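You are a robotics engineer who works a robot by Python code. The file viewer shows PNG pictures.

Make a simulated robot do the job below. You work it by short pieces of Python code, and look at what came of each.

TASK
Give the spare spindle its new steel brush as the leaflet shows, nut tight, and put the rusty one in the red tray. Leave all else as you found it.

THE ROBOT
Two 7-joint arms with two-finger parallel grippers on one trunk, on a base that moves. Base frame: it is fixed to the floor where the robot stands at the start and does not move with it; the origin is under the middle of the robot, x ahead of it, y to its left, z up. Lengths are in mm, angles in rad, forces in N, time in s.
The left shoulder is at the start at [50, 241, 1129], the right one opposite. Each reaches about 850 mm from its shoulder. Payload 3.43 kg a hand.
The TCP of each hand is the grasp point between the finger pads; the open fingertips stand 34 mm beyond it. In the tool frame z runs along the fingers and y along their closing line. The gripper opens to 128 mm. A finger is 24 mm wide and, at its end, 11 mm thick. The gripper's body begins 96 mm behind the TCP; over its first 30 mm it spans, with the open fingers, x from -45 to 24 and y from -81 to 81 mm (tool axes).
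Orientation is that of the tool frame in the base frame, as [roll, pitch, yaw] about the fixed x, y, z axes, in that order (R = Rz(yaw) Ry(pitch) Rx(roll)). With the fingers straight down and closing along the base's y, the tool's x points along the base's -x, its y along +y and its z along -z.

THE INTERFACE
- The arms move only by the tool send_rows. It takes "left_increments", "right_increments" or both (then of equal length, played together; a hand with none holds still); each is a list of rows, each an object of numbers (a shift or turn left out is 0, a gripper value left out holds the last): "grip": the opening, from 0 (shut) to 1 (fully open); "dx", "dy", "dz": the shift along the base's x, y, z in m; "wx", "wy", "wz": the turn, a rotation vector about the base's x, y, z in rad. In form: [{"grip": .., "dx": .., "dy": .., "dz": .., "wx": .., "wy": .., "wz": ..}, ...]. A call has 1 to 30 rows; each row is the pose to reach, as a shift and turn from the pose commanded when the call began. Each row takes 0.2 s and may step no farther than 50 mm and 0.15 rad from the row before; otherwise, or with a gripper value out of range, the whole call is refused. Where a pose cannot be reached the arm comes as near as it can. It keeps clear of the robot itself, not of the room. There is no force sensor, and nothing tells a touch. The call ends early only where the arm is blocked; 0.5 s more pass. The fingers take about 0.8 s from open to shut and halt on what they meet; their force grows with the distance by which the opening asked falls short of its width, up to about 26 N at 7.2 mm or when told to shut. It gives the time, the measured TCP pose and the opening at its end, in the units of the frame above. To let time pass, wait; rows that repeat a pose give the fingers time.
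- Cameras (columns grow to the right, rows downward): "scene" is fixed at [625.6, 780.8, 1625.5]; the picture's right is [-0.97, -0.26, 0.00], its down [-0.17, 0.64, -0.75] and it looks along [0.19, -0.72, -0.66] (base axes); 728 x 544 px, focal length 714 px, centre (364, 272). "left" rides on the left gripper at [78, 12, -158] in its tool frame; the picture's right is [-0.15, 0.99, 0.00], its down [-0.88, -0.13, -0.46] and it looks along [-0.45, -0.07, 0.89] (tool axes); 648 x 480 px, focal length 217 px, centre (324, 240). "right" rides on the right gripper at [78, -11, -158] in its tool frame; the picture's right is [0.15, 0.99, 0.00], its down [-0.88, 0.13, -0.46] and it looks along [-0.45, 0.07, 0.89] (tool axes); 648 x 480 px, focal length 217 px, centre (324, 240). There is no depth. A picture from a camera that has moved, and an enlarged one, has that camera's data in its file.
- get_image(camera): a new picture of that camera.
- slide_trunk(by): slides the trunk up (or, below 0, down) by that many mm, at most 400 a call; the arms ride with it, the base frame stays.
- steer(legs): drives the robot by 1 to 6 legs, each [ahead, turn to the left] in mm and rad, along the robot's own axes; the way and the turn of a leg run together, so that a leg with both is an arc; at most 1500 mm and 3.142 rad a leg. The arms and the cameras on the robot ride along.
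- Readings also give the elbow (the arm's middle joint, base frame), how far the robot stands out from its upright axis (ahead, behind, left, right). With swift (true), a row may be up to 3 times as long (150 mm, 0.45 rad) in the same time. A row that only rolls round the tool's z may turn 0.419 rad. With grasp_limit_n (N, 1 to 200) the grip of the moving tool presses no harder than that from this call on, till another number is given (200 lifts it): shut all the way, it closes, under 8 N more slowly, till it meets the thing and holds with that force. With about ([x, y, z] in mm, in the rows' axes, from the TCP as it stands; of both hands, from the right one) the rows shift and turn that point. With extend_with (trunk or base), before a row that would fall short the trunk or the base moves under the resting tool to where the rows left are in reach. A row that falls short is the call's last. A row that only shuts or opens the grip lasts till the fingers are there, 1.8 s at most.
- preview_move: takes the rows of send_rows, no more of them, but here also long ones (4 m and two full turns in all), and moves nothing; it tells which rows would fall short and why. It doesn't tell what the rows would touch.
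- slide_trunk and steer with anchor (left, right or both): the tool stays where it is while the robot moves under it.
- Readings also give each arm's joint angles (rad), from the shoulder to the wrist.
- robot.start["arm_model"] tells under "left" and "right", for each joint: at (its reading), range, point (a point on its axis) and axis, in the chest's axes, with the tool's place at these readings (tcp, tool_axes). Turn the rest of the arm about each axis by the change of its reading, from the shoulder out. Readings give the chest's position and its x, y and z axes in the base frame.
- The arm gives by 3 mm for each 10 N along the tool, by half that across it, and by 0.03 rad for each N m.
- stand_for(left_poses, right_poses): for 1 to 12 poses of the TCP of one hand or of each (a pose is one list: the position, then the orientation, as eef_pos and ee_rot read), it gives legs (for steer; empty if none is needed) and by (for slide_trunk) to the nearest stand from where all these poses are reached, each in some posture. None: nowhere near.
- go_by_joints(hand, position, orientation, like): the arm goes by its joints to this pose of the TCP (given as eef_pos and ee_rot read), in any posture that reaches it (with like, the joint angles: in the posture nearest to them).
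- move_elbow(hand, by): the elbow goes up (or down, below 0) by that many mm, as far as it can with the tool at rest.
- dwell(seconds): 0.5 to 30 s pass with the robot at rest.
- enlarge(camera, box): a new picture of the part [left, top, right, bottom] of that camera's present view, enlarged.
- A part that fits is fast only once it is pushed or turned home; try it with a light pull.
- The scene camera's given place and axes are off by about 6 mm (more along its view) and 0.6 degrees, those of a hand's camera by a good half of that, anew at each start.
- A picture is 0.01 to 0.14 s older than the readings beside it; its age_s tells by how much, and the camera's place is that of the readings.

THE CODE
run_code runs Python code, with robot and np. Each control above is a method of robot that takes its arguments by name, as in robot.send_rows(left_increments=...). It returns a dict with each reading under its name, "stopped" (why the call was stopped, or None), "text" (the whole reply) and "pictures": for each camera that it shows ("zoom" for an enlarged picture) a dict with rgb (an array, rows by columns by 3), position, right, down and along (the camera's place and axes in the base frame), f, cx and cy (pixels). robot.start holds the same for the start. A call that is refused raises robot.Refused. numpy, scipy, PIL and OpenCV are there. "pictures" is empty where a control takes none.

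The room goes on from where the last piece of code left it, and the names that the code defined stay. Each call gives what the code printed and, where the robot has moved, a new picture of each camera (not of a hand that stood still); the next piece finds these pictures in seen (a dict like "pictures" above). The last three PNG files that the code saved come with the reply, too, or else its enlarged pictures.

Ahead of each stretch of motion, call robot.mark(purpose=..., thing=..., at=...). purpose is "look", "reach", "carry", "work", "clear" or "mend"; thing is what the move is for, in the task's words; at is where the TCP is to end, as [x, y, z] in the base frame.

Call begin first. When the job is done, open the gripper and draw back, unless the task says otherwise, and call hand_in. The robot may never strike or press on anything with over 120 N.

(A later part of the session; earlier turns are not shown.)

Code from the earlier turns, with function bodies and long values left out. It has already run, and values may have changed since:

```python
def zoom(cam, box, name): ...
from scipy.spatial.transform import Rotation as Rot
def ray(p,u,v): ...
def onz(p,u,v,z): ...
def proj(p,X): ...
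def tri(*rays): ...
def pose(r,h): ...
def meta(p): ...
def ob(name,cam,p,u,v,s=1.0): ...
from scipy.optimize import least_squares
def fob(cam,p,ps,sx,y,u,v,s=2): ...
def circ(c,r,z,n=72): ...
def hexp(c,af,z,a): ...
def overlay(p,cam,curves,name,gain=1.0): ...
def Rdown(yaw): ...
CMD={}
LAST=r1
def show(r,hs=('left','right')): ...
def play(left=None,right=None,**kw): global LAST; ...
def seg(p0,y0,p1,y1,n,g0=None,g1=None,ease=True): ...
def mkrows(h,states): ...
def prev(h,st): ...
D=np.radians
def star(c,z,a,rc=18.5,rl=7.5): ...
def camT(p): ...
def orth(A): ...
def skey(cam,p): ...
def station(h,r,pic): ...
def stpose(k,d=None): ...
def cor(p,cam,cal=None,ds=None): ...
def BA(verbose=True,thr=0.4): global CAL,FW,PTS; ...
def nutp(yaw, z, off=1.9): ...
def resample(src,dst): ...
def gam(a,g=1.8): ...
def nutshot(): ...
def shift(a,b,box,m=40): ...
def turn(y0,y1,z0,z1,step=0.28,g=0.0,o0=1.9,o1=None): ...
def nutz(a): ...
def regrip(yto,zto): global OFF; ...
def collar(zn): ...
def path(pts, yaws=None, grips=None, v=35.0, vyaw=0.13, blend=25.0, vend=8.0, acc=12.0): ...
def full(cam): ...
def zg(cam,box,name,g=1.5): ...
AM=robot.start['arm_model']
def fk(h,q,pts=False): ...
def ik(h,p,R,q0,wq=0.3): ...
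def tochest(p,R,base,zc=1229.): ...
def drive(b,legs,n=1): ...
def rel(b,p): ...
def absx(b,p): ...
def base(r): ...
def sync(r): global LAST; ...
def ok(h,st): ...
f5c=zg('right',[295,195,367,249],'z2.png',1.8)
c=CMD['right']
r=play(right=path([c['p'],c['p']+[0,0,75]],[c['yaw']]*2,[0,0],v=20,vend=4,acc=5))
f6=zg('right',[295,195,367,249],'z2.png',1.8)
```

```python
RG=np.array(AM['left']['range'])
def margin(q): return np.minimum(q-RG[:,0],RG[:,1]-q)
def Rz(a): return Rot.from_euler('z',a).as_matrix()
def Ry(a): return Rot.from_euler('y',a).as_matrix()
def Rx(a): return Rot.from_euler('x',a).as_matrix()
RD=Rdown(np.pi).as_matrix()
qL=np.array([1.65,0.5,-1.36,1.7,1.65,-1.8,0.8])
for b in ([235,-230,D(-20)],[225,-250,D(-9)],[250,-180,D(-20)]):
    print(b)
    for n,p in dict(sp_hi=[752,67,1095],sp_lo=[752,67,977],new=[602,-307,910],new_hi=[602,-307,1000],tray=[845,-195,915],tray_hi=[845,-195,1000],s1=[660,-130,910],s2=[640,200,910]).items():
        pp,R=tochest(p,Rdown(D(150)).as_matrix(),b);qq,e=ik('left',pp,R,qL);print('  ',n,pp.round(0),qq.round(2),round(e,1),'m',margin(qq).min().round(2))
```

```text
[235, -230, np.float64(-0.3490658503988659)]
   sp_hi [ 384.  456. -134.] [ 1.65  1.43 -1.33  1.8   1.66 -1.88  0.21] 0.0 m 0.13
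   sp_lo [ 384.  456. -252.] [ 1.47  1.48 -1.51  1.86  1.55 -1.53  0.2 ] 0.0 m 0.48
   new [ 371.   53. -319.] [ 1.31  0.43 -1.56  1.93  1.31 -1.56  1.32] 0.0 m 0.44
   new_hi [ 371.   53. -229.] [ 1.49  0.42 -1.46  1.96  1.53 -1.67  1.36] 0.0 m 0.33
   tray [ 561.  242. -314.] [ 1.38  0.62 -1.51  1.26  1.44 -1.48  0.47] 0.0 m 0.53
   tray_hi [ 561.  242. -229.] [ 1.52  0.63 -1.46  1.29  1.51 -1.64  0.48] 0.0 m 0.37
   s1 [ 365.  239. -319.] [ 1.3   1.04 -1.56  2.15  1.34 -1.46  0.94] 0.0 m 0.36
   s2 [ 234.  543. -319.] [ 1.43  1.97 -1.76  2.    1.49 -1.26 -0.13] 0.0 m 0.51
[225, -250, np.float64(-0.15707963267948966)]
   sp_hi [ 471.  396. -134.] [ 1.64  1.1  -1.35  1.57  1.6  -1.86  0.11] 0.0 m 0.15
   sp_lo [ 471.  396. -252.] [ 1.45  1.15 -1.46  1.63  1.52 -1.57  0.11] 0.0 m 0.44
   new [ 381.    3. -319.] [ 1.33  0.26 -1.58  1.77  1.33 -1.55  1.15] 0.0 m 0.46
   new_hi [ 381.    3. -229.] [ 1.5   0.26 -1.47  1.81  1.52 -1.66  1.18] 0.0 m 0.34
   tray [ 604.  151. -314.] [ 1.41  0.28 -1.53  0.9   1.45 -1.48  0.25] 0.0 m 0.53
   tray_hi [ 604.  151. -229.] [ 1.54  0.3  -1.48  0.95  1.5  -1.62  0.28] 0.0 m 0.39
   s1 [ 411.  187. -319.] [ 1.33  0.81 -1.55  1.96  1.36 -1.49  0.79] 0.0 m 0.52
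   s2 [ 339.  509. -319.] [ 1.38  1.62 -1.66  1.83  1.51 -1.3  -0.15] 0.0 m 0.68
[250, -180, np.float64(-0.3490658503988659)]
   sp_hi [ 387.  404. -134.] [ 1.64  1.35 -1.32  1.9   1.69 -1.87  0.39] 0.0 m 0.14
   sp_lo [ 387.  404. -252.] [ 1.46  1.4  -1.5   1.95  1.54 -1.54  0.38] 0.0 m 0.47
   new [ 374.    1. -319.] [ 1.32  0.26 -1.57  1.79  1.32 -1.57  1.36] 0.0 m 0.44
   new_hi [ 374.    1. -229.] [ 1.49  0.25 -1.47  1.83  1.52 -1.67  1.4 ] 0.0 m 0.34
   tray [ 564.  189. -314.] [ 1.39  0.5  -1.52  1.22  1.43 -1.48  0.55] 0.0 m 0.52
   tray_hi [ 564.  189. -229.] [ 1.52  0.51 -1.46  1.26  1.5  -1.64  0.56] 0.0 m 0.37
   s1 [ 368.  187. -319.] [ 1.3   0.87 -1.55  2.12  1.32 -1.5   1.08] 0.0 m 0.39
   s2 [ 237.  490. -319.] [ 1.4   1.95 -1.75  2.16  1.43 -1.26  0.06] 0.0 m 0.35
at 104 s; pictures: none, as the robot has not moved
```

```python
ALPHA=D(45)
RL0=Ry(-ALPHA)@RD;print(RL0.round(2))
def RR0(s): x=np.array([0,s,0.]);z=np.array([0,0,1.]);return np.c_[x,np.cross(z,x),z]
def ikm(h,p,R,q0):
    mid=RG.mean(1);half=(RG[:,1]-RG[:,0])/2
    def f(q):
        a,B=fk(h,q);return np.r_[a-p,300*Rot.from_matrix(B@R.T).as_rotvec(),0.2*(q-q0),2*((q-mid)/half)**5]
    s=least_squares(f,np.clip(q0,RG[:,0]+1e-3,RG[:,1]-1e-3),bounds=(RG[:,0],RG[:,1]),max_nfev=60);return s.x,np.linalg.norm(s.fun[:6])
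qR=np.array([-0.12,1.73,0.62,2.3,-1.1,1.83,-2.3])
def Gof(az,el,roll):
    # right fingers point along azimuth az, elevation el; roll places the left hand round the nut axis
    z=np.array([np.cos(el)*np.cos(az),np.cos(el)*np.sin(az),np.sin(el)]);x=np.array([np.sin(az),-np.cos(az),0.]);y=np.cross(z,x)
    return np.c_[x,y,z]@Rz(roll)
for H in ([470,0,-200],[480,-60,-180]):
  for az,el,roll in [(67,0,0),(60,0,0),(75,0,-45),(80,-10,-90),(60,0,-45),(75,0,45),(60,10,-90),(45,10,-45)]:
    G=Gof(D(az),D(el),D(roll));RLh=G@RL0;H=np.array(H,float)
    pL=H+RLh[:,2]*(-17);ql,el_=ikm('left',pL,RLh,qL);o=f'{H} {az,el,roll} Lz {RLh[:,2].round(2)} Lx {RLh[:,0].round(2)} L {ql.round(2)} e{el_:.0f} m{margin(ql).min():.2f}'
    print(o)
    for s in (1,-1):
        RRh=G@RR0(s);qr,er=ikm('right',H-RRh[:,2]*42,RRh,qR);print('      R',s,RRh[:,0].round(2),qr.round(2),f'e{er:.0f} m{margin(qr).min():.2f}',fk('right',qr,True)[2][3].round(0))
```

```text
[[-0.71 -0.    0.71]
 [ 0.    1.    0.  ]
 [-0.71  0.   -0.71]]
[ 470.    0. -200.] (67, 0, 0) Lz [ 0.37 -0.93 -0.  ] Lx [-0.93 -0.37 -0.  ] L [ 0.26  0.59 -0.55  1.92  1.87 -0.57  0.42] e0 m0.59
      R 1 [ 0.  0. -1.] [-1.15  2.57  0.34  1.94 -1.68 -0.99 -3.  ] e41 m0.00 [ 299. -404.   90.]
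      R -1 [0. 0. 1.] [ 0.34  0.82 -0.73  1.97 -0.89  0.39 -1.41] e0 m0.54 [ 139. -458. -204.]
[ 470.    0. -200.] (60, 0, 0) Lz [ 0.26 -0.97 -0.  ] Lx [-0.97 -0.26 -0.  ] L [ 0.31  0.55 -0.5   1.82  1.97 -0.77  0.33] e0 m0.70
      R 1 [ 0.  0. -1.] [-1.15  2.57  0.33  1.95 -1.61 -0.98 -3.  ] e64 m0.00 [ 298. -405.   90.]
      R -1 [0. 0. 1.] [ 0.3   0.84 -0.78  2.07 -1.09  0.18 -1.24] e0 m0.44 [ 128. -463. -203.]
[ 470.    0. -200.] (75, 0, -45) Lz [ 0.3  -0.81  0.5 ] Lx [-0.67 -0.55 -0.5 ] L [ 0.7   0.65 -1.41  1.49  0.59  0.97  1.28] e0 m1.02
      R 1 [ 0.68 -0.18 -0.71] [-1.15  2.24  0.7   1.92 -2.53 -0.6  -3.  ] e96 m0.00 [ 240. -477.   68.]
      R -1 [-0.68  0.18  0.71] [ 0.3   0.65 -0.52  1.84 -1.04  0.75 -2.1 ] e0 m0.68 [ 141. -421. -236.]
[ 470.    0. -200.] (80, -10, -90) Lz [-0.1  -0.56  0.82] Lx [-0.14 -0.81 -0.57] L [ 0.77 -0.06 -1.03  0.24  0.13  2.    1.05] e1 m0.00
      R 1 [ 0.98 -0.17 -0.  ] [-1.03  2.44  0.8   1.91 -2.86 -0.36 -3.  ] e148 m0.00 [ 268. -430.  115.]
      R -1 [-0.98  0.17  0.  ] [-1.15  2.19  0.91  2.08 -0.17  0.28 -3.  ] e97 m0.00 [ 230. -485.   67.]
[ 470.    0. -200.] (60, 0, -45) Lz [ 0.08 -0.86  0.5 ] Lx [-0.79 -0.36 -0.5 ] L [ 0.27  0.04 -0.14  1.26  2.19 -1.41 -0.76] e0 m0.44
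      R 1 [ 0.61 -0.35 -0.71] [-1.15  2.04  0.79  2.13 -2.56 -0.27 -3.  ] e121 m0.00 [ 195. -512.   49.]
      R -1 [-0.61  0.35  0.71] [ 0.05  0.54 -0.39  2.07 -1.55  0.54 -1.77] e0 m0.44 [  82. -394. -269.]
[ 470.    0. -200.] (75, 0, 45) Lz [ 0.3  -0.81 -0.5 ] Lx [-0.67 -0.55  0.5 ] L [ 0.81  0.76 -0.91  2.04  1.35 -0.84  1.94] e0 m0.47
      R 1 [-0.68  0.18 -0.71] [ 0.38  0.74 -0.64  2.09 -1.57  0.52 -3.  ] e67 m0.00 [ 152. -442. -214.]
      R -1 [ 0.68 -0.18  0.71] [-1.15  2.57  0.33  1.93  1.39  1.   -2.23] e29 m0.00 [ 298. -405.   90.]
[ 470.    0. -200.] (60, 10, -90) Lz [-0.41 -0.71  0.57] Lx [-0.29 -0.5  -0.82] L [ 0.89  0.04 -0.95  0.32  2.86 -2.01 -1.84] e18 m0.00
      R 1 [ 0.87 -0.5  -0.  ] [-1.15  2.23  1.04  2.27 -2.86  0.27 -3.  ] e208 m0.00 [ 240. -475.   74.]
      R -1 [-0.87  0.5   0.  ] [-0.1   0.06 -0.06  1.95 -1.49  0.95 -2.93] e0 m0.07 [  40. -258. -310.]
[ 470.    0. -200.] (45, 10, -45) Lz [-0.2  -0.91  0.37] Lx [-0.78 -0.08 -0.62] L [ 0.55  0.15 -0.33  1.    2.24 -1.62 -0.78] e0 m0.38
      R 1 [ 0.59 -0.41 -0.7 ] [-1.15  1.72  0.82  2.35 -2.68 -0.12 -3.  ] e190 m0.00 [ 111. -545.   12.]
      R -1 [-0.59  0.41  0.7 ] [ 0.12  0.71 -0.83  2.1  -1.74 -0.21 -1.66] e0 m0.42 [  93. -431. -242.]
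[ 480.  -60. -180.] (67, 0, 0) Lz [ 0.37 -0.93 -0.  ] Lx [-0.93 -0.37 -0.  ] L [ 0.45  0.53 -0.76  1.91  1.66 -0.42  0.67] e0 m0.61
      R 1 [ 0.  0. -1.] [ 1.26  1.14 -1.81  1.95 -2.5  -0.5  -2.61] e0 m0.36 [ 188. -515.  -50.]
      R -1 [0. 0. 1.] [ 0.27  0.92 -0.55  1.95 -0.75  0.54 -1.46] e0 m0.56 [ 120. -481. -185.]
[ 480.  -60. -180.] (60, 0, 0) Lz [ 0.26 -0.97 -0.  ] Lx [-0.97 -0.26 -0.  ] L [ 0.45  0.46 -0.66  1.8   1.83 -0.64  0.48] e0 m0.71
      R 1 [ 0.  0. -1.] [ 0.79  1.17 -1.3   2.06 -2.52 -0.29 -2.69] e0 m0.31 [ 153. -519.  -94.]
      R -1 [0. 0. 1.] [ 0.19  0.94 -0.54  2.06 -0.85  0.34 -1.39] e0 m0.45 [ 103. -485. -186.]
[ 480.  -60. -180.] (75, 0, -45) Lz [ 0.3  -0.81  0.5 ] Lx [-0.67 -0.55 -0.5 ] L [ 0.74  0.51 -1.39  1.48  0.62  0.85  1.22] e0 m0.92
      R 1 [ 0.68 -0.18 -0.71] [-1.15  2.1   0.67  1.88 -2.6  -0.71 -3.  ] e67 m0.00 [ 210. -502.   54.]
      R -1 [-0.68  0.18  0.71] [ 0.28  0.73 -0.37  1.8  -0.94  0.88 -2.11] e0 m0.71 [ 133. -442. -222.]
[ 480.  -60. -180.] (80, -10, -90) Lz [-0.1  -0.56  0.82] Lx [-0.14 -0.81 -0.57] L [ 0.84 -0.19 -1.19  0.15  0.28  1.95  1.01] e6 m0.06
      R 1 [ 0.98 -0.17 -0.  ] [-0.94  2.33  0.7   1.84 -2.86 -0.58 -3.  ] e150 m0.00 [ 238. -458.  119.]
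      R -1 [-0.98  0.17  0.  ] [-1.15  2.02  0.93  2.01 -0.21  0.48 -3.  ] e86 m0.00 [ 192. -513.   50.]
[ 480.  -60. -180.] (60, 0, -45) Lz [ 0.08 -0.86  0.5 ] Lx [-0.79 -0.36 -0.5 ] L [ 0.33 -0.01 -0.26  1.25  2.19 -1.27 -0.79] e0 m0.39
      R 1 [ 0.61 -0.35 -0.71] [-1.15  1.88  0.76  2.12 -2.64 -0.37 -3.  ] e86 m0.00 [ 155. -532.   31.]
      R -1 [-0.61  0.35  0.71] [ 0.05  0.73 -0.3   2.06 -1.23  0.54 -1.9 ] e0 m0.45 [  82. -443. -234.]
[ 480.  -60. -180.] (75, 0, 45) Lz [ 0.3  -0.81 -0.5 ] Lx [-0.67 -0.55  0.5 ] L [ 0.91  0.57 -0.95  1.97  1.2  -0.91  2.09] e0 m0.54
      R 1 [-0.68  0.18 -0.71] [ 0.22  0.45 -0.08  2.06 -1.57  1.12 -3.  ] e78 m0.00 [ 132. -373. -269.]
      R -1 [ 0.68 -0.18  0.71] [ 0.41  0.89 -0.63  1.8  -0.66  0.74 -0.73] e0 m0.71 [ 146. -476. -180.]
[ 480.  -60. -180.] (60, 10, -90) Lz [-0.41 -0.71  0.57] Lx [-0.29 -0.5  -0.82] L [ 0.96 -0.15 -0.57  0.14  2.47 -2.01 -1.84] e21 m0.00
      R 1 [ 0.87 -0.5  -0.  ] [-1.06  2.04  0.93  2.22 -2.86  0.02 -3.  ] e202 m0.00 [ 190. -511.   65.]
      R -1 [-0.87  0.5   0.  ] [-0.05  0.07  0.13  1.95 -1.46  1.12 -2.85] e0 m0.16 [  55. -265. -310.]
[ 480.  -60. -180.] (45, 10, -45) Lz [-0.2  -0.91  0.37] Lx [-0.78 -0.08 -0.62] L [ 0.6   0.04 -0.37  0.98  2.19 -1.52 -0.78] e0 m0.45
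      R 1 [ 0.59 -0.41 -0.7 ] [ 0.41  1.13 -0.8   2.17 -2.86 -0.05 -3.  ] e95 m0.00 [ 121. -515. -128.]
      R -1 [-0.59  0.41  0.7 ] [-0.21  0.39 -0.2   2.14 -1.38  0.41 -2.12] e0 m0.38 [  10. -356. -286.]
at 104 s; pictures: none, as the robot has not moved
```

```python
from scipy.spatial.transform import Slerp
def asR(o): return Rdown(o) if np.isscalar(o) else (o if isinstance(o,Rot) else Rot.from_matrix(o))
def mkrows(h,states):
    c=CMD[h];rows=[]
    for p,o,g in states:
        d=(np.array(p)-c['p'])/1000;w=(asR(o)*c['R'].inv()).as_rotvec()
        if np.isscalar(o) and c['yaw'] is not None and abs(o-c['yaw'])>2.5: w=np.array([0,0,o-c['yaw']])
        row=dict(dx=d[0],dy=d[1],dz=d[2],wx=w[0],wy=w[1],wz=w[2])
        if g is not None: row['grip']=g
        rows.append({k:float(v) for k,v in row.items()})
    return rows
def play(left=None,right=None,**kw):
    global LAST
    st={h:list(s) for h,s in(('left',left),('right',right)) if s}
    n=max(len(s) for s in st.values())
    for s in st.values(): s+= [s[-1]]*(n-len(s))
    k=int(np.ceil(n/30));m=int(np.ceil(n/k))
    for i in range(0,n,m):
        r=robot.send_rows(**{h+'_increments':mkrows(h,s[i:i+m]) for h,s in st.items()},**kw);LAST=r
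        for h,s in st.items():
            p,o,g=s[i:i+m][-1];CMD[h].update(p=np.array(p,float),yaw=o if np.isscalar(o) else None,R=asR(o))
            if g is not None: CMD[h]['g']=g
        if r['stopped'] or 'out of reach' in r['text']:
            print('STOPPED',r['text']);raise RuntimeError('stopped')
    show(r,st.keys());return r
def show(r,hs=('left','right')):
    for h in hs:
        p,R=pose(r,h);print(h,r[h+'_eef_pos'],r[h+'_ee_rot'],'open',r[h+'_opening'],'q',r[h+'_joint angles'],'| cmd',CMD[h]['p'].round(1),'rot err deg',np.degrees((R*CMD[h]['R'].inv()).as_rotvec()).round(2))
    print('t',r['time_s'],'stopped',r['stopped'])
def pathR(pts,Rs,grips=None,vrot=0.13,**kw):
    Rs=[asR(o) for o in Rs];ang=np.r_[0,np.cumsum([max((b*a.inv()).magnitude(),1e-5) for a,b in zip(Rs,Rs[1:])])]
    sl=Slerp(ang,Rot.concatenate(Rs))
    return [(p,sl(min(a,ang[-1])),g) for p,a,g in path(pts,ang,grips,vyaw=vrot,**kw)]
r=robot.slide_trunk(by=398);sync(r);show(r)
f7=zg('right',[295,195,367,249],'z2.png',1.8);print(shift(f5c['rgb'],f7['rgb'],(220,220,380,370)))
bF=base(r);c=CMD['right']
def RRight(az,el=0): return Gof(az,el,0)@RR0(-1)
Rw=Rz(bF[2])@RRight(D(35))
st=pathR([c['p'],absx(bF,[230,-430,760]),absx(bF,[390,-310,1090])],[c['R'],Rz(bF[2])@RRight(D(60),D(-60)),Rw],[0,0,0],v=40,blend=150)
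okR=ok('right',st)
```

```text
left [-343.6, 1402.9, 1083.3] [-3.14, 0.0, -1.548] open 0.1 q [1.658, 1.447, -1.293, 2.311, 1.831, -1.827, 0.82] | cmd [-343.6 1402.9 1083.3] rot err deg [0. 0. 0.]
right [424.7, 1228.0, 524.6] [3.14, 0.0, -2.207] open 29.0 q [-0.691, 0.656, -0.267, 1.367, -2.574, 0.559, -2.253] | cmd [ 424.7 1228.   524.6] rot err deg [0. 0. 0.]
t 109.8 stopped None
(0, -1, 0.935)
right 22 rows: every row is in reach
at 110 s; pictures: scene, right, left, z2.png
```

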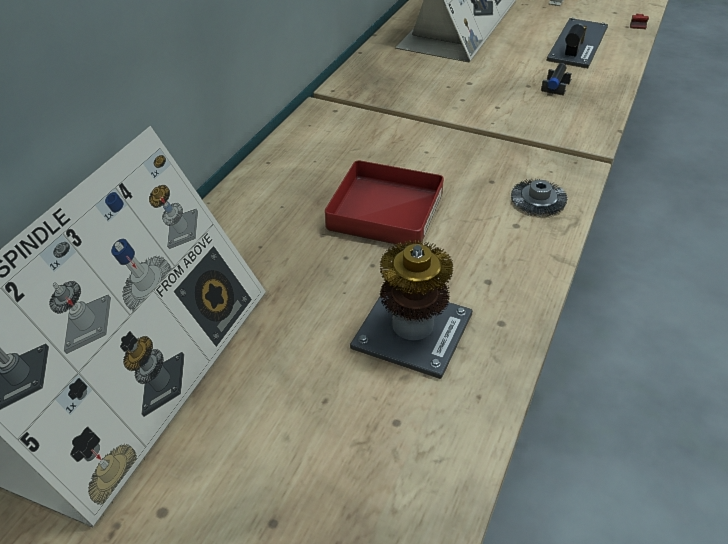

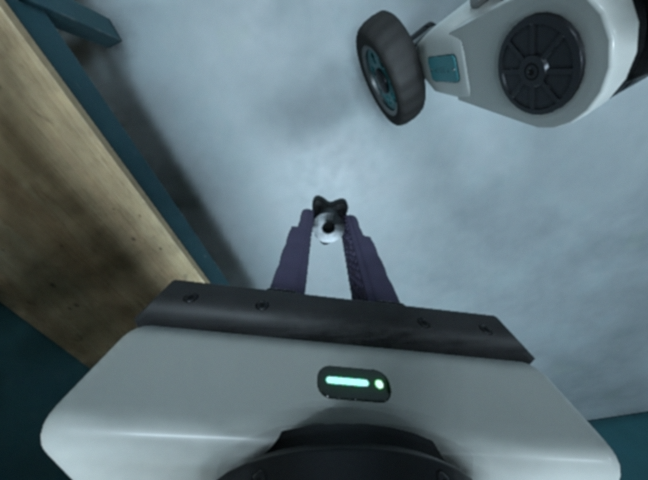

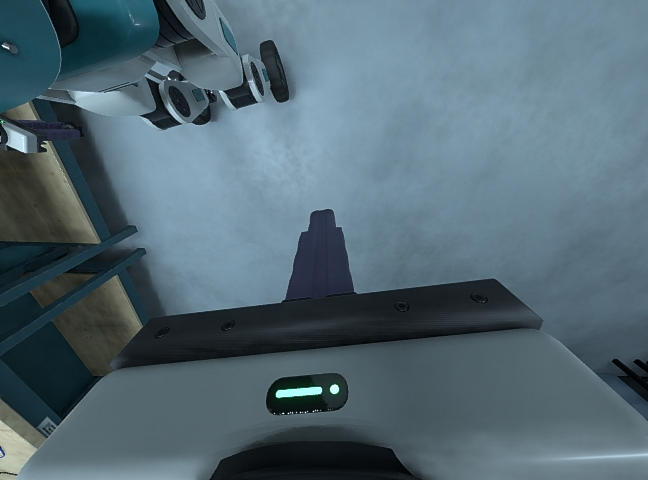

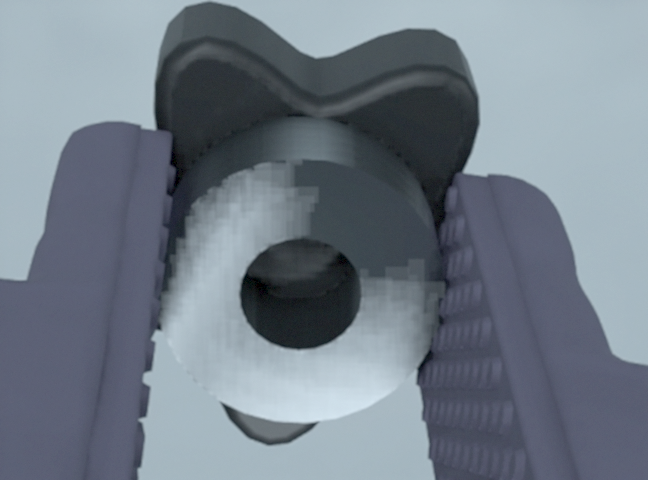

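```python
robot.mark(purpose='mend',thing='nut',at=st[-1][0].round(0).tolist())
r=play(right=st);print(r['text'])
f8=zg('right',[295,195,367,249],'z2.png',1.8);print(shift(f5c['rgb'],f8['rgb'],(220,220,380,370)))
```

```text
right [285.2, 1555.8, 1091.2] [1.769, -1.566, -2.628] open 29.0 q [-0.583, 0.49, 0.695, 2.299, -1.178, 0.801, -1.047] | cmd [ 286.6 1554.5 1090. ] rot err deg [ 0.13 -0.24  0.01]
t 114.6 stopped None
time_s: 114.6
left_eef_pos: [-342.9, 1402.9, 1083.5]
left_ee_rot: [-3.14, 0.001, -1.548]
left_opening: 0.1
left_joint angles: [1.658, 1.445, -1.293, 2.311, 1.831, -1.827, 0.82]
left_elbow: [-538.1, 1185.3, 1236.9]
right_eef_pos: [285.2, 1555.8, 1091.2]
right_ee_rot: [1.769, -1.566, -2.628]
right_opening: 29.0
right_joint angles: [-0.583, 0.49, 0.695, 2.299, -1.178, 0.801, -1.047]
right_elbow: [418.3, 1091.8, 997.2]
right joints allow a turn about the tool's z of: [5.061, -2.094]
trunk travel left (down, up): [-399.0, 2.0]
robot x, y, heading: [14.3, 1138.1, 1.673]
stands out: [433.0, 280.0, 610.0, 503.0]
chest position: [17.3, 1135.4, 1227.2]
chest axes: [[-0.1006, 0.9949, -0.0002], [-0.9949, -0.1006, 0.0001], [0.0001, 0.0002, 1.0]]
(0, 0, 0.908)
at 115 s; pictures: scene, right, z2.png
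```

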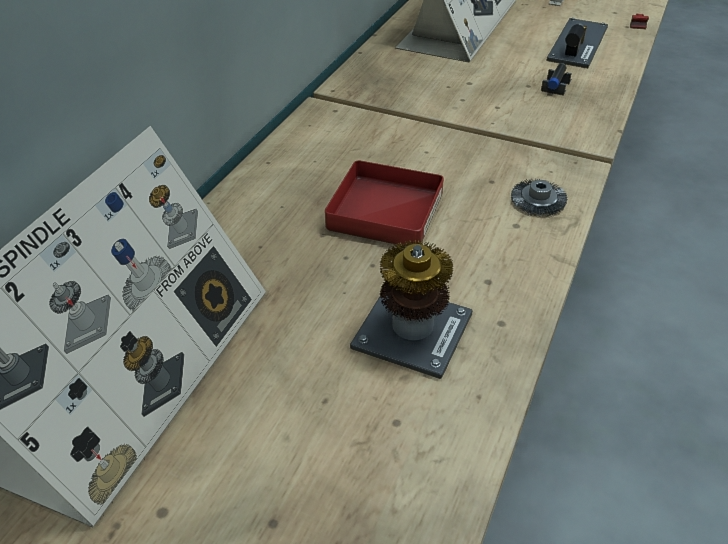

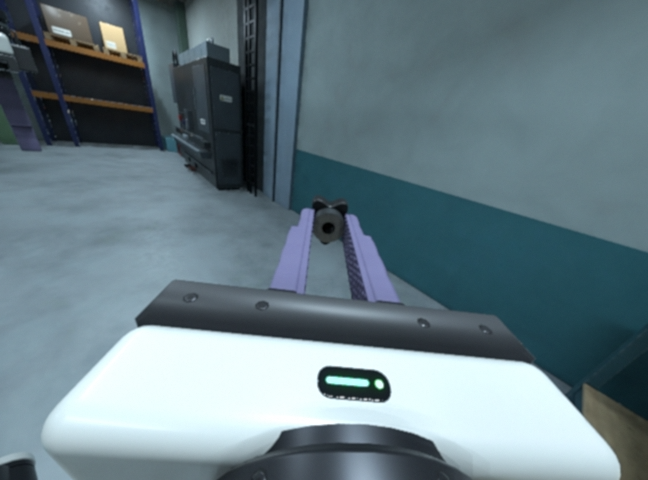

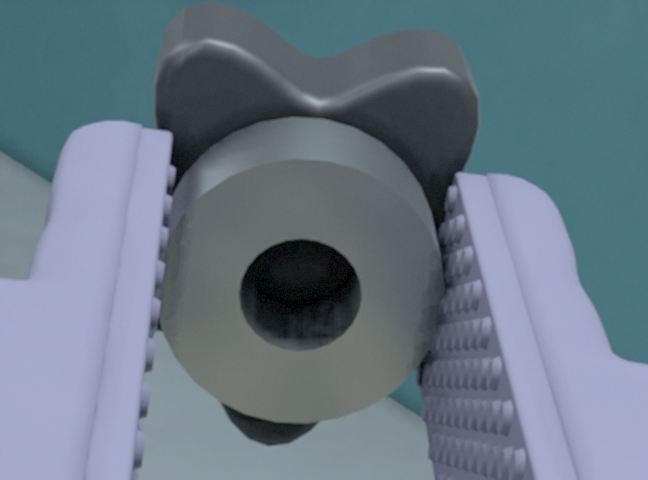

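```python
b=base(r);goal=np.array([240,-185,D(-18)]);dth=goal[2]-b[2]
s=least_squares(lambda x:(drive(b,[[x[0],0],[-200,dth],[x[1],0]])-goal)[:2],[-1100,250])
legs=[[float(s.x[0]),0],[-200,float(dth)]];print(legs,s.x,drive(b,legs))
robot.mark(purpose='mend',thing='nut',at=absx(goal,[390,-310,1090]).round(0).tolist())
r=robot.steer(legs=legs);sync(r);show(r);b=base(r);print(b,np.degrees(b[2]),rel(b,goal))
f8=zg('right',[295,195,367,249],'z2.png',1.8);print(shift(f5c['rgb'],f8['rgb'],(220,220,380,370)))
```

```text
[[-1142.5920069855706, 0], [-200, -1.985728765768876]] [-1142.59200699   251.38743733] [   0.91633961 -107.31700969   -0.31415927]
left [390.5, 130.5, 1084.2] [-3.139, 0.001, 2.781] open 0.1 q [1.656, 1.445, -1.292, 2.309, 1.831, -1.827, 0.819] | cmd [ 390.5  130.5 1084.2] rot err deg [0. 0. 0.]
right [295.3, -510.1, 1089.6] [2.181, -1.567, 1.288] open 29.0 q [-0.585, 0.489, 0.695, 2.299, -1.18, 0.803, -1.047] | cmd [ 295.3 -510.1 1089.6] rot err deg [0. 0. 0.]
t 125.2 stopped None
[   7.6        -103.2          -0.28192607] -16.15317374793348 [245.9824344  -13.91552969]
(0, 0, 0.903)
at 125 s; pictures: scene, right, left, z2.png
```

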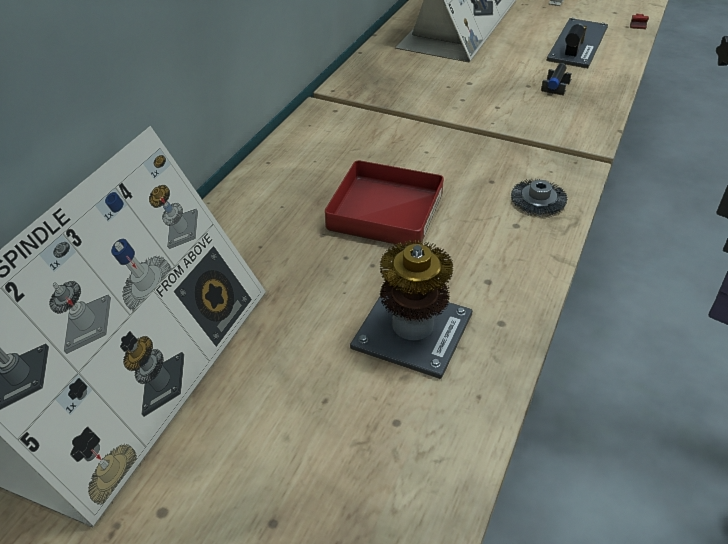

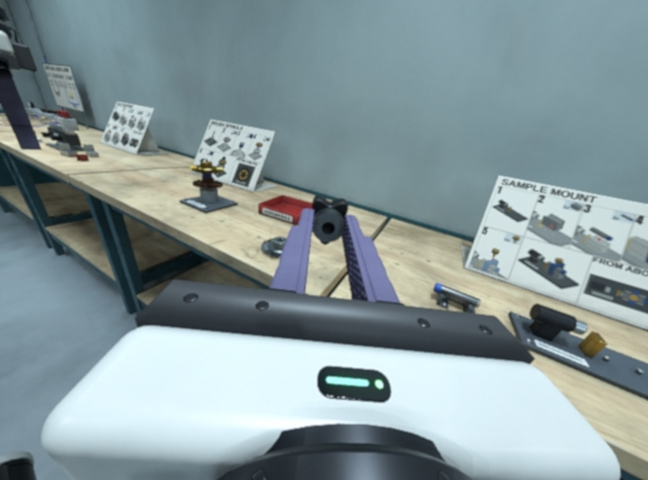

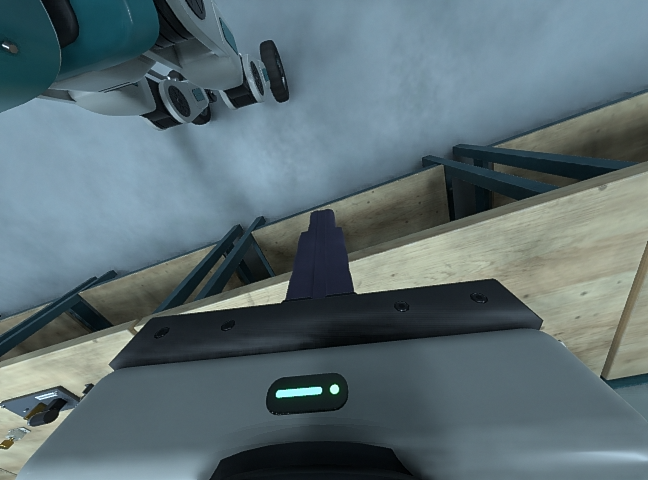

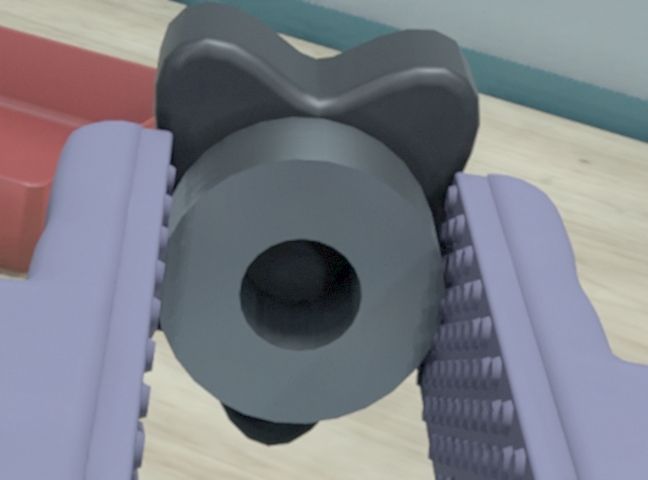

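```python
zg('right',[180,110,290,200],'z3.png',1.0)
robot.mark(purpose='reach',thing='brass brush',at=[752.5,67,1029])
r=robot.steer(legs=[[242,-0.05]]);sync(r);show(r);bB=base(r);print(bB,np.degrees(bB[2]))
c=CMD['left'];YL=D(100)
st=path([c['p'],[752.5,67,1075]],[c['yaw'],YL],[0,0.48],v=30)
if ok('left',st):
    r=play(left=st);rB=r
    h1=zg('left',[270,165,378,245],'z1.png',1.3);kB=station('left',r,h1)
    h2=zg('scene',[365,195,485,285],'z2.png',1.3)
```

```text
left [630.5, 40.8, 1084.4] [-3.141, 0.002, 2.735] open 0.1 q [1.656, 1.445, -1.292, 2.309, 1.829, -1.827, 0.819] | cmd [ 630.5   40.8 1084.4] rot err deg [0. 0. 0.]
right [506.9, -595.2, 1090.3] [2.203, -1.566, 1.219] open 29.0 q [-0.586, 0.489, 0.695, 2.299, -1.18, 0.803, -1.047] | cmd [ 506.9 -595.2 1090.3] rot err deg [0. 0. 0.]
t 127.2 stopped None
[ 239.7        -176.4          -0.32763247] -18.771957617092244
left 8 rows: every row is in reach
left [754.0, 66.9, 1073.2] [3.141, 0.0, 1.748] open 61.1 q [1.555, 1.292, -1.288, 1.847, 1.641, -1.829, -0.503] | cmd [ 752.5   67.  1075. ] rot err deg [ 0.01 -0.03  0.15]
t 129.4 stopped None
at 129 s; pictures: scene, right, left, z3.png, z1.png, z2.png
```

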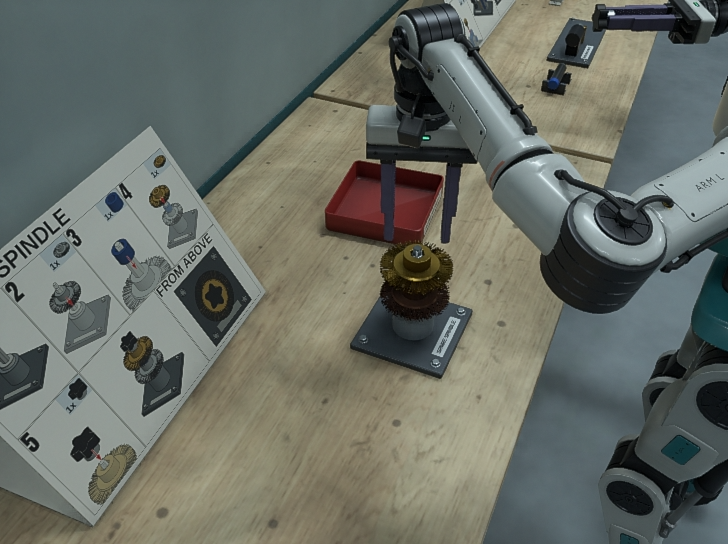

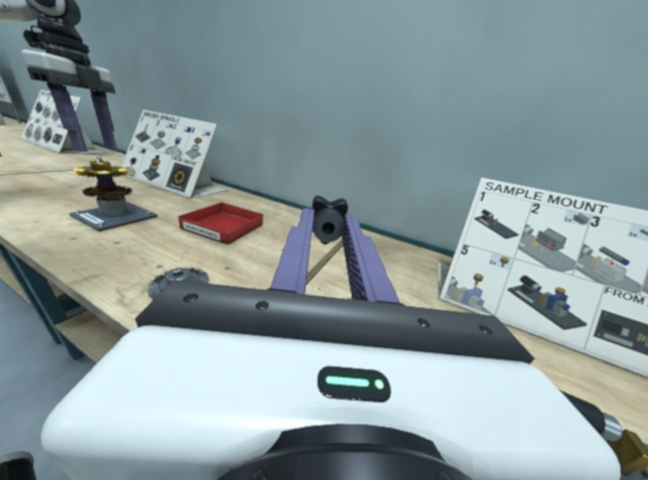

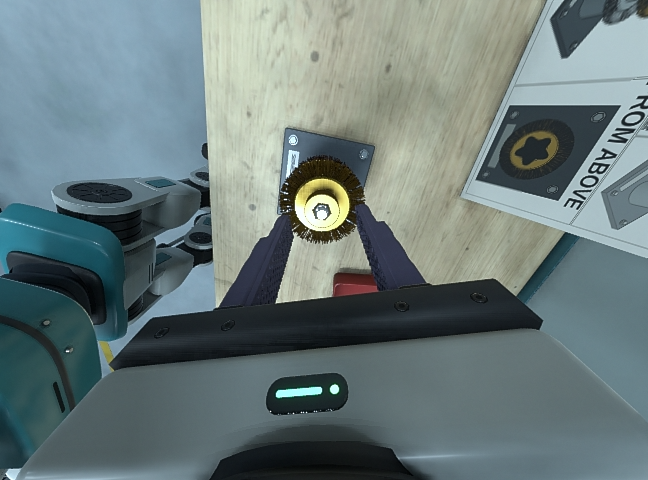

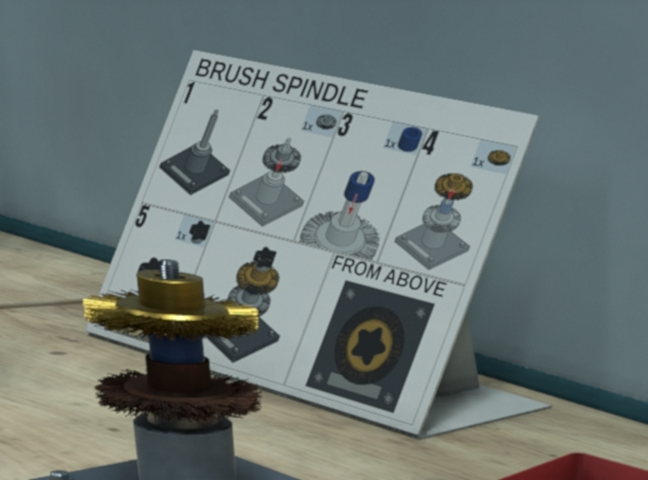

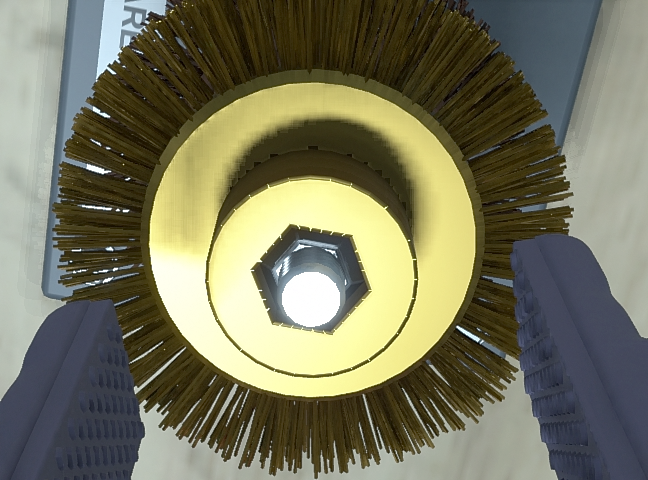

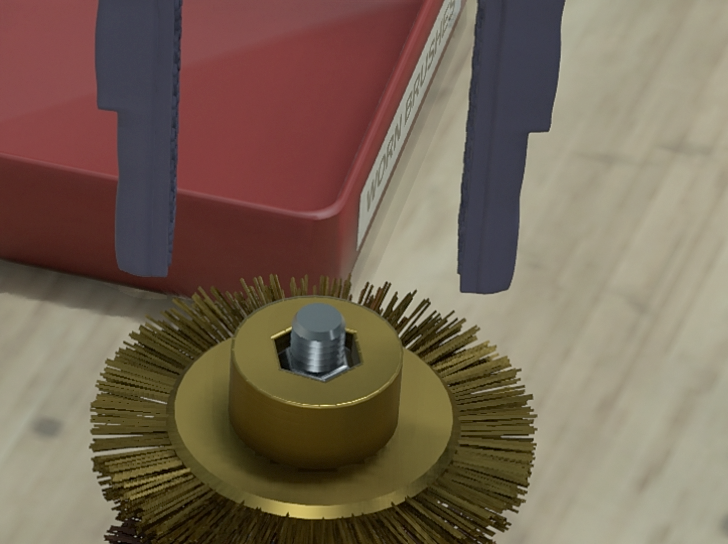

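```python
def hexfit(p,cam,uv,z):
    q=cor(p,cam);T=np.array([onz(q,u,v,z) for u,v in uv])[:,:2]
    m=T.mean(0);a=np.angle(np.mean(np.exp(6j*np.arctan2(*(T-m)[:,::-1].T))))/6
    return m,np.degrees(a)%60,np.linalg.norm(T-m,axis=1).mean()*np.sqrt(3)
tp,tR=stpose(kB);print('tcp',tp.round(2),np.degrees(tR.as_euler('xyz')).round(2))
for z in(1010,1011,1012):
    m,a,af=hexfit(h1,'left',[(291,223),(352,234),(371,289),(334,335),(272,324),(251,270)],z);print(z,m.round(2),round(a,1),round(af,2),onz(cor(h2,'scene'),317,351,z).round(2))
print('stud',tri(ray(cor(h1,'left'),310.5,299.5),ray(cor(h2,'scene'),319,319)))
print('hub',tri(ray(cor(h1,'left'),311.8,279.2),ray(cor(h2,'scene'),317,351)))
hw=61.1/2+0.8
for sx in(1,-1):
    for y in(-hw,hw): X=tp+tR.apply([sx*11.5,y,34.1]);print(sx,y,proj(cor(h1,'left'),X).round(0),proj(cor(h2,'scene'),X).round(0))
h3=zg('right',[60,140,150,207],'z3.png',1.2)
```

```text
tcp [ 753.77   66.71 1073.17] [ 1.7995e+02 -2.0000e-02  1.0009e+02]
1010 [752.11  66.35] 51.6 19.13 [ 752.46   66.53 1010.  ]
1011 [752.11  66.71] 51.6 19.04 [ 752.26   67.69 1011.  ]
1012 [752.11  67.07] 51.6 18.95 [ 752.06   68.85 1012.  ]
stud (array([ 752.23326305,   66.0192536 , 1018.85583595]), [np.float64(0.29825542522412896), np.float64(0.29825542522417464)])
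hub (array([ 752.27830001,   66.53672369, 1010.05499744]), [np.float64(0.182106296627313), np.float64(0.1821062966272288)])
1 -31.35 [112. 300.] [462. 290.]
1 31.35 [513. 243.] [169. 274.]
-1 -31.35 [143. 431.] [463. 222.]
-1 31.35 [525. 379.] [175. 207.]
at 129 s; pictures: z3.png
```

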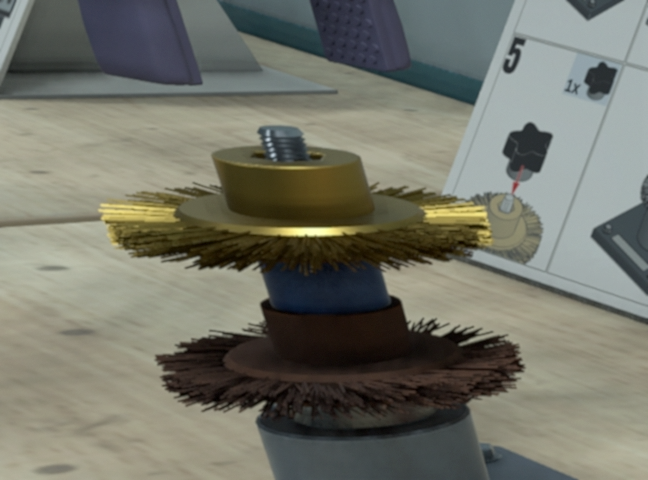

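```python
AC=np.array([750.9,66.7]);ZB=1030.
c=CMD['left'];tgt=np.array([*AC,ZB])
st=path([c['p'],tgt+[0,0,25],tgt],[YL]*3,[0.48,0.44,0.42],v=20,vend=5,acc=6,blend=10)
play(left=st);r=play(left=[(tgt,YL,0.0)],grasp_limit_n=16);rBg=r
HB=[288,185,360,239]
brass_on=zg('left',HB,'z1.png',1.3);brass_on_s=zg('scene',[365,215,485,305],'z2.png',1.3)
```

```text
left [751.8, 66.8, 1031.0] [-3.141, -0.002, 1.746] open 58.0 q [1.464, 1.318, -1.323, 1.881, 1.59, -1.717, -0.508] | cmd [ 750.9   66.7 1030. ] rot err deg [0.11 0.05 0.04]
t 131.0 stopped None
left [751.7, 66.9, 1031.0] [-3.141, -0.002, 1.746] open 37.4 q [1.464, 1.318, -1.323, 1.881, 1.59, -1.717, -0.506] | cmd [ 750.9   66.7 1030. ] rot err deg [0.11 0.05 0.04]
t 132.2 stopped None
at 132 s; pictures: scene, left, z1.png, z2.png
```

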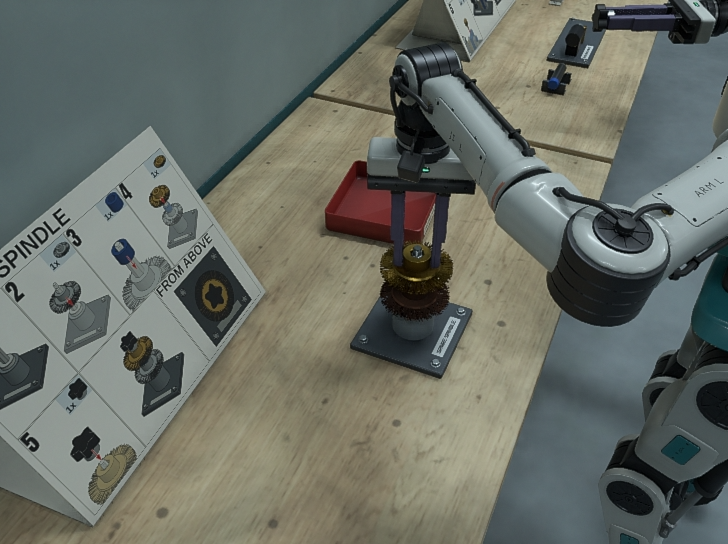

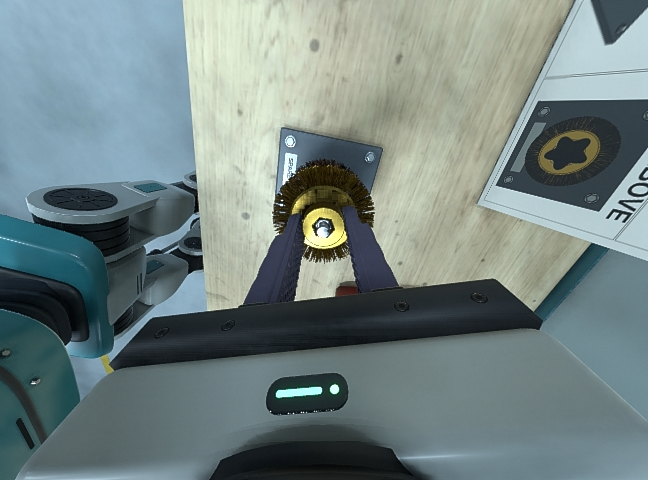

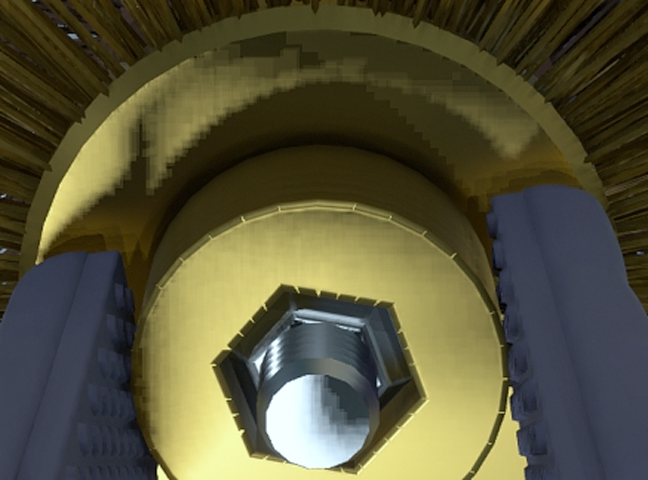

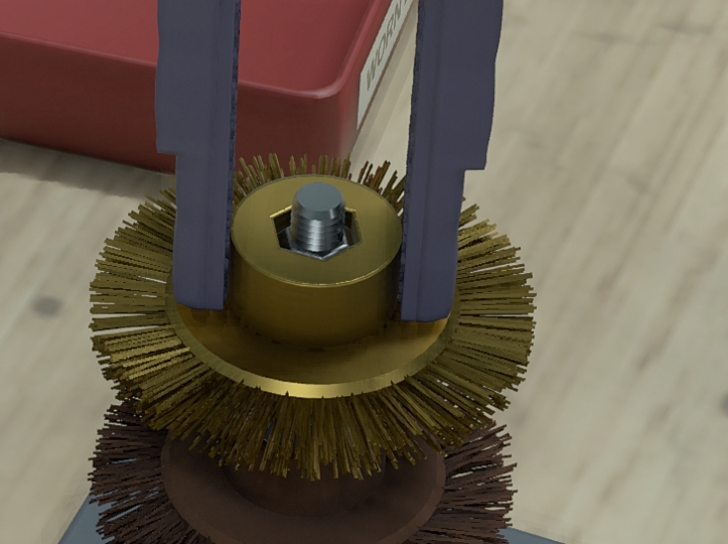

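```python
HB=[288,201,360,255]
brass_on=zg('left',HB,'z1.png',1.3)
PB=np.array([690,-95.]);PS=np.array([610,-5.])
robot.mark(purpose='carry',thing='brass brush',at=[*PB,911.5])
r=play(left=path([[*AC,ZB],[*AC,ZB+55]],[YL]*2,[0,0],v=14,vend=5,acc=5))
brass_up=zg('left',HB,'z2.png',1.3);bare1=zg('scene',[365,215,485,305],'z3.png',1.3)
print(shift(brass_on['rgb'],brass_up['rgb'],(130,40,520,150)))
```

```text
left [753.1, 66.2, 1085.9] [-3.141, -0.002, 1.746] open 37.4 q [1.555, 1.288, -1.26, 1.847, 1.649, -1.857, -0.499] | cmd [ 750.9   66.7 1085. ] rot err deg [0.11 0.05 0.04]
t 133.7 stopped None
(0, 0, 0.98)
at 134 s; pictures: scene, left, z1.png, z2.png, z3.png
```

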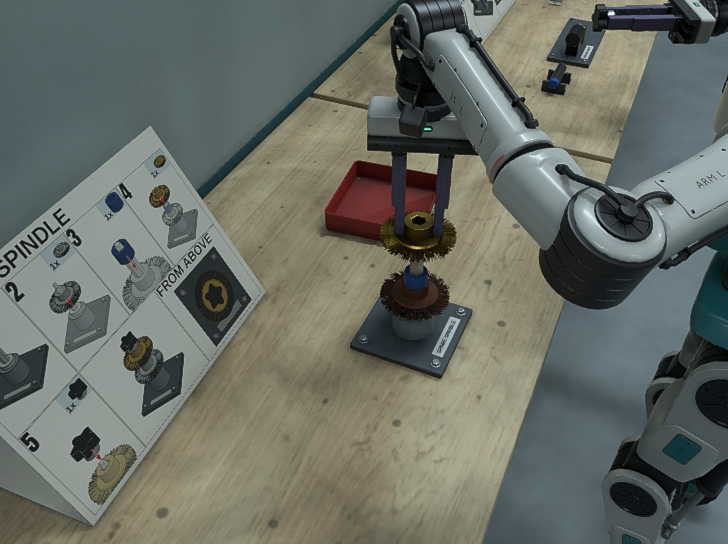

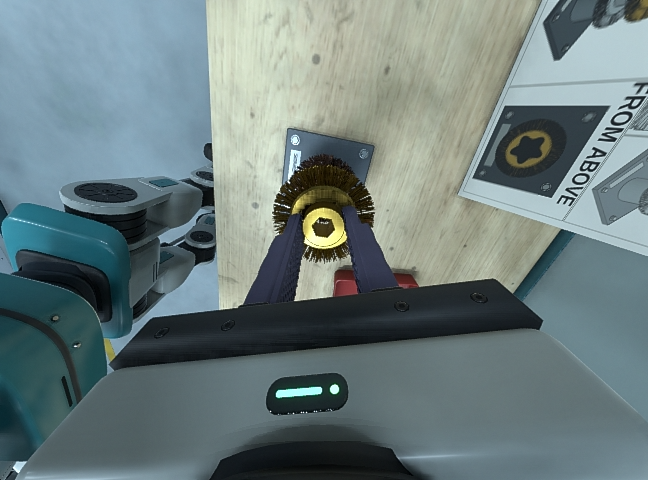

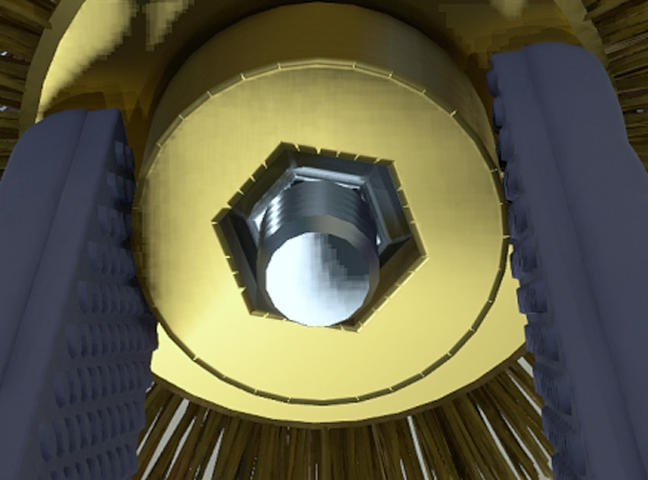

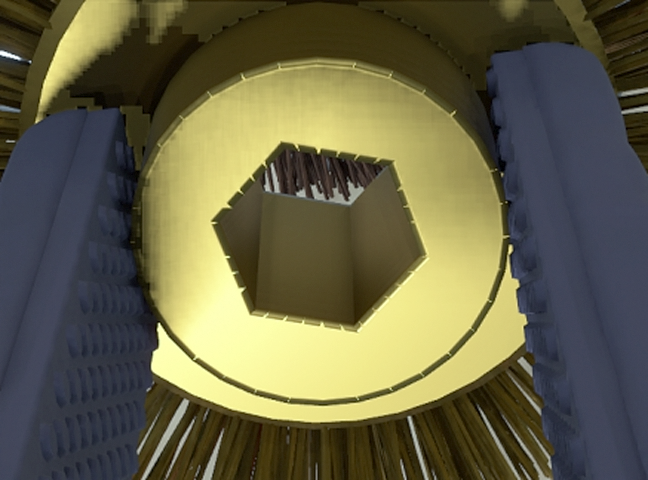

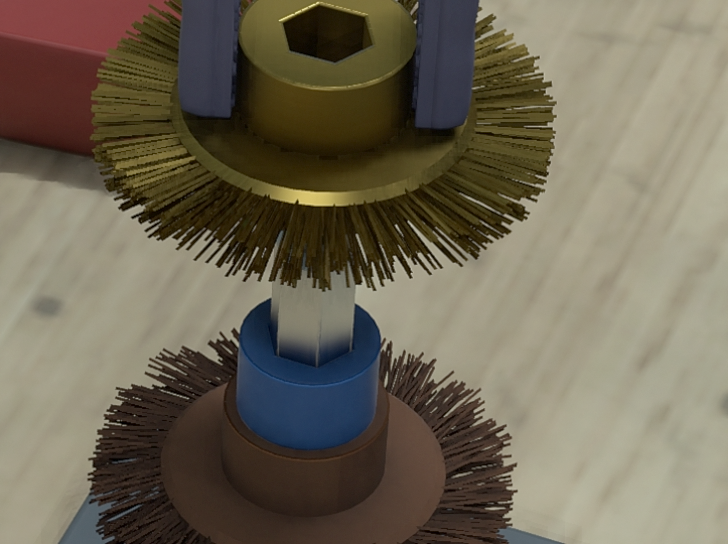

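```python
SB=[372,190,468,300]
ref_up_s=zg('scene',SB,'z3.png',1.3);ref_up_r=zg('right',[60,130,150,197],'z2.png',1.2)
ZBD=911.3
st=path([[*AC,ZB+55],[*PB,ZB+55],[*PB,ZBD]],[YL]*3,[0]*3,v=32,vend=3,acc=6,blend=65)
if ok('left',st):
    r=play(left=st)
    bd=zg('left',HB,'z1.png',1.3);print(shift(brass_on['rgb'],bd['rgb'],(130,40,520,150)))
    bd2=zg('right',[90,215,180,282],'z2.png',1.2)
```

```text
left 15 rows: every row is in reach
left [690.6, -94.4, 911.7] [-3.139, -0.001, 1.744] open 37.4 q [1.302, 0.929, -1.525, 2.005, 1.354, -1.487, 0.014] | cmd [690.  -95.  911.3] rot err deg [ 0.03  0.16 -0.08]
t 137.1 stopped None
(19, -40, 0.461)
at 137 s; pictures: scene, left, z3.png, z1.png, z2.png
```

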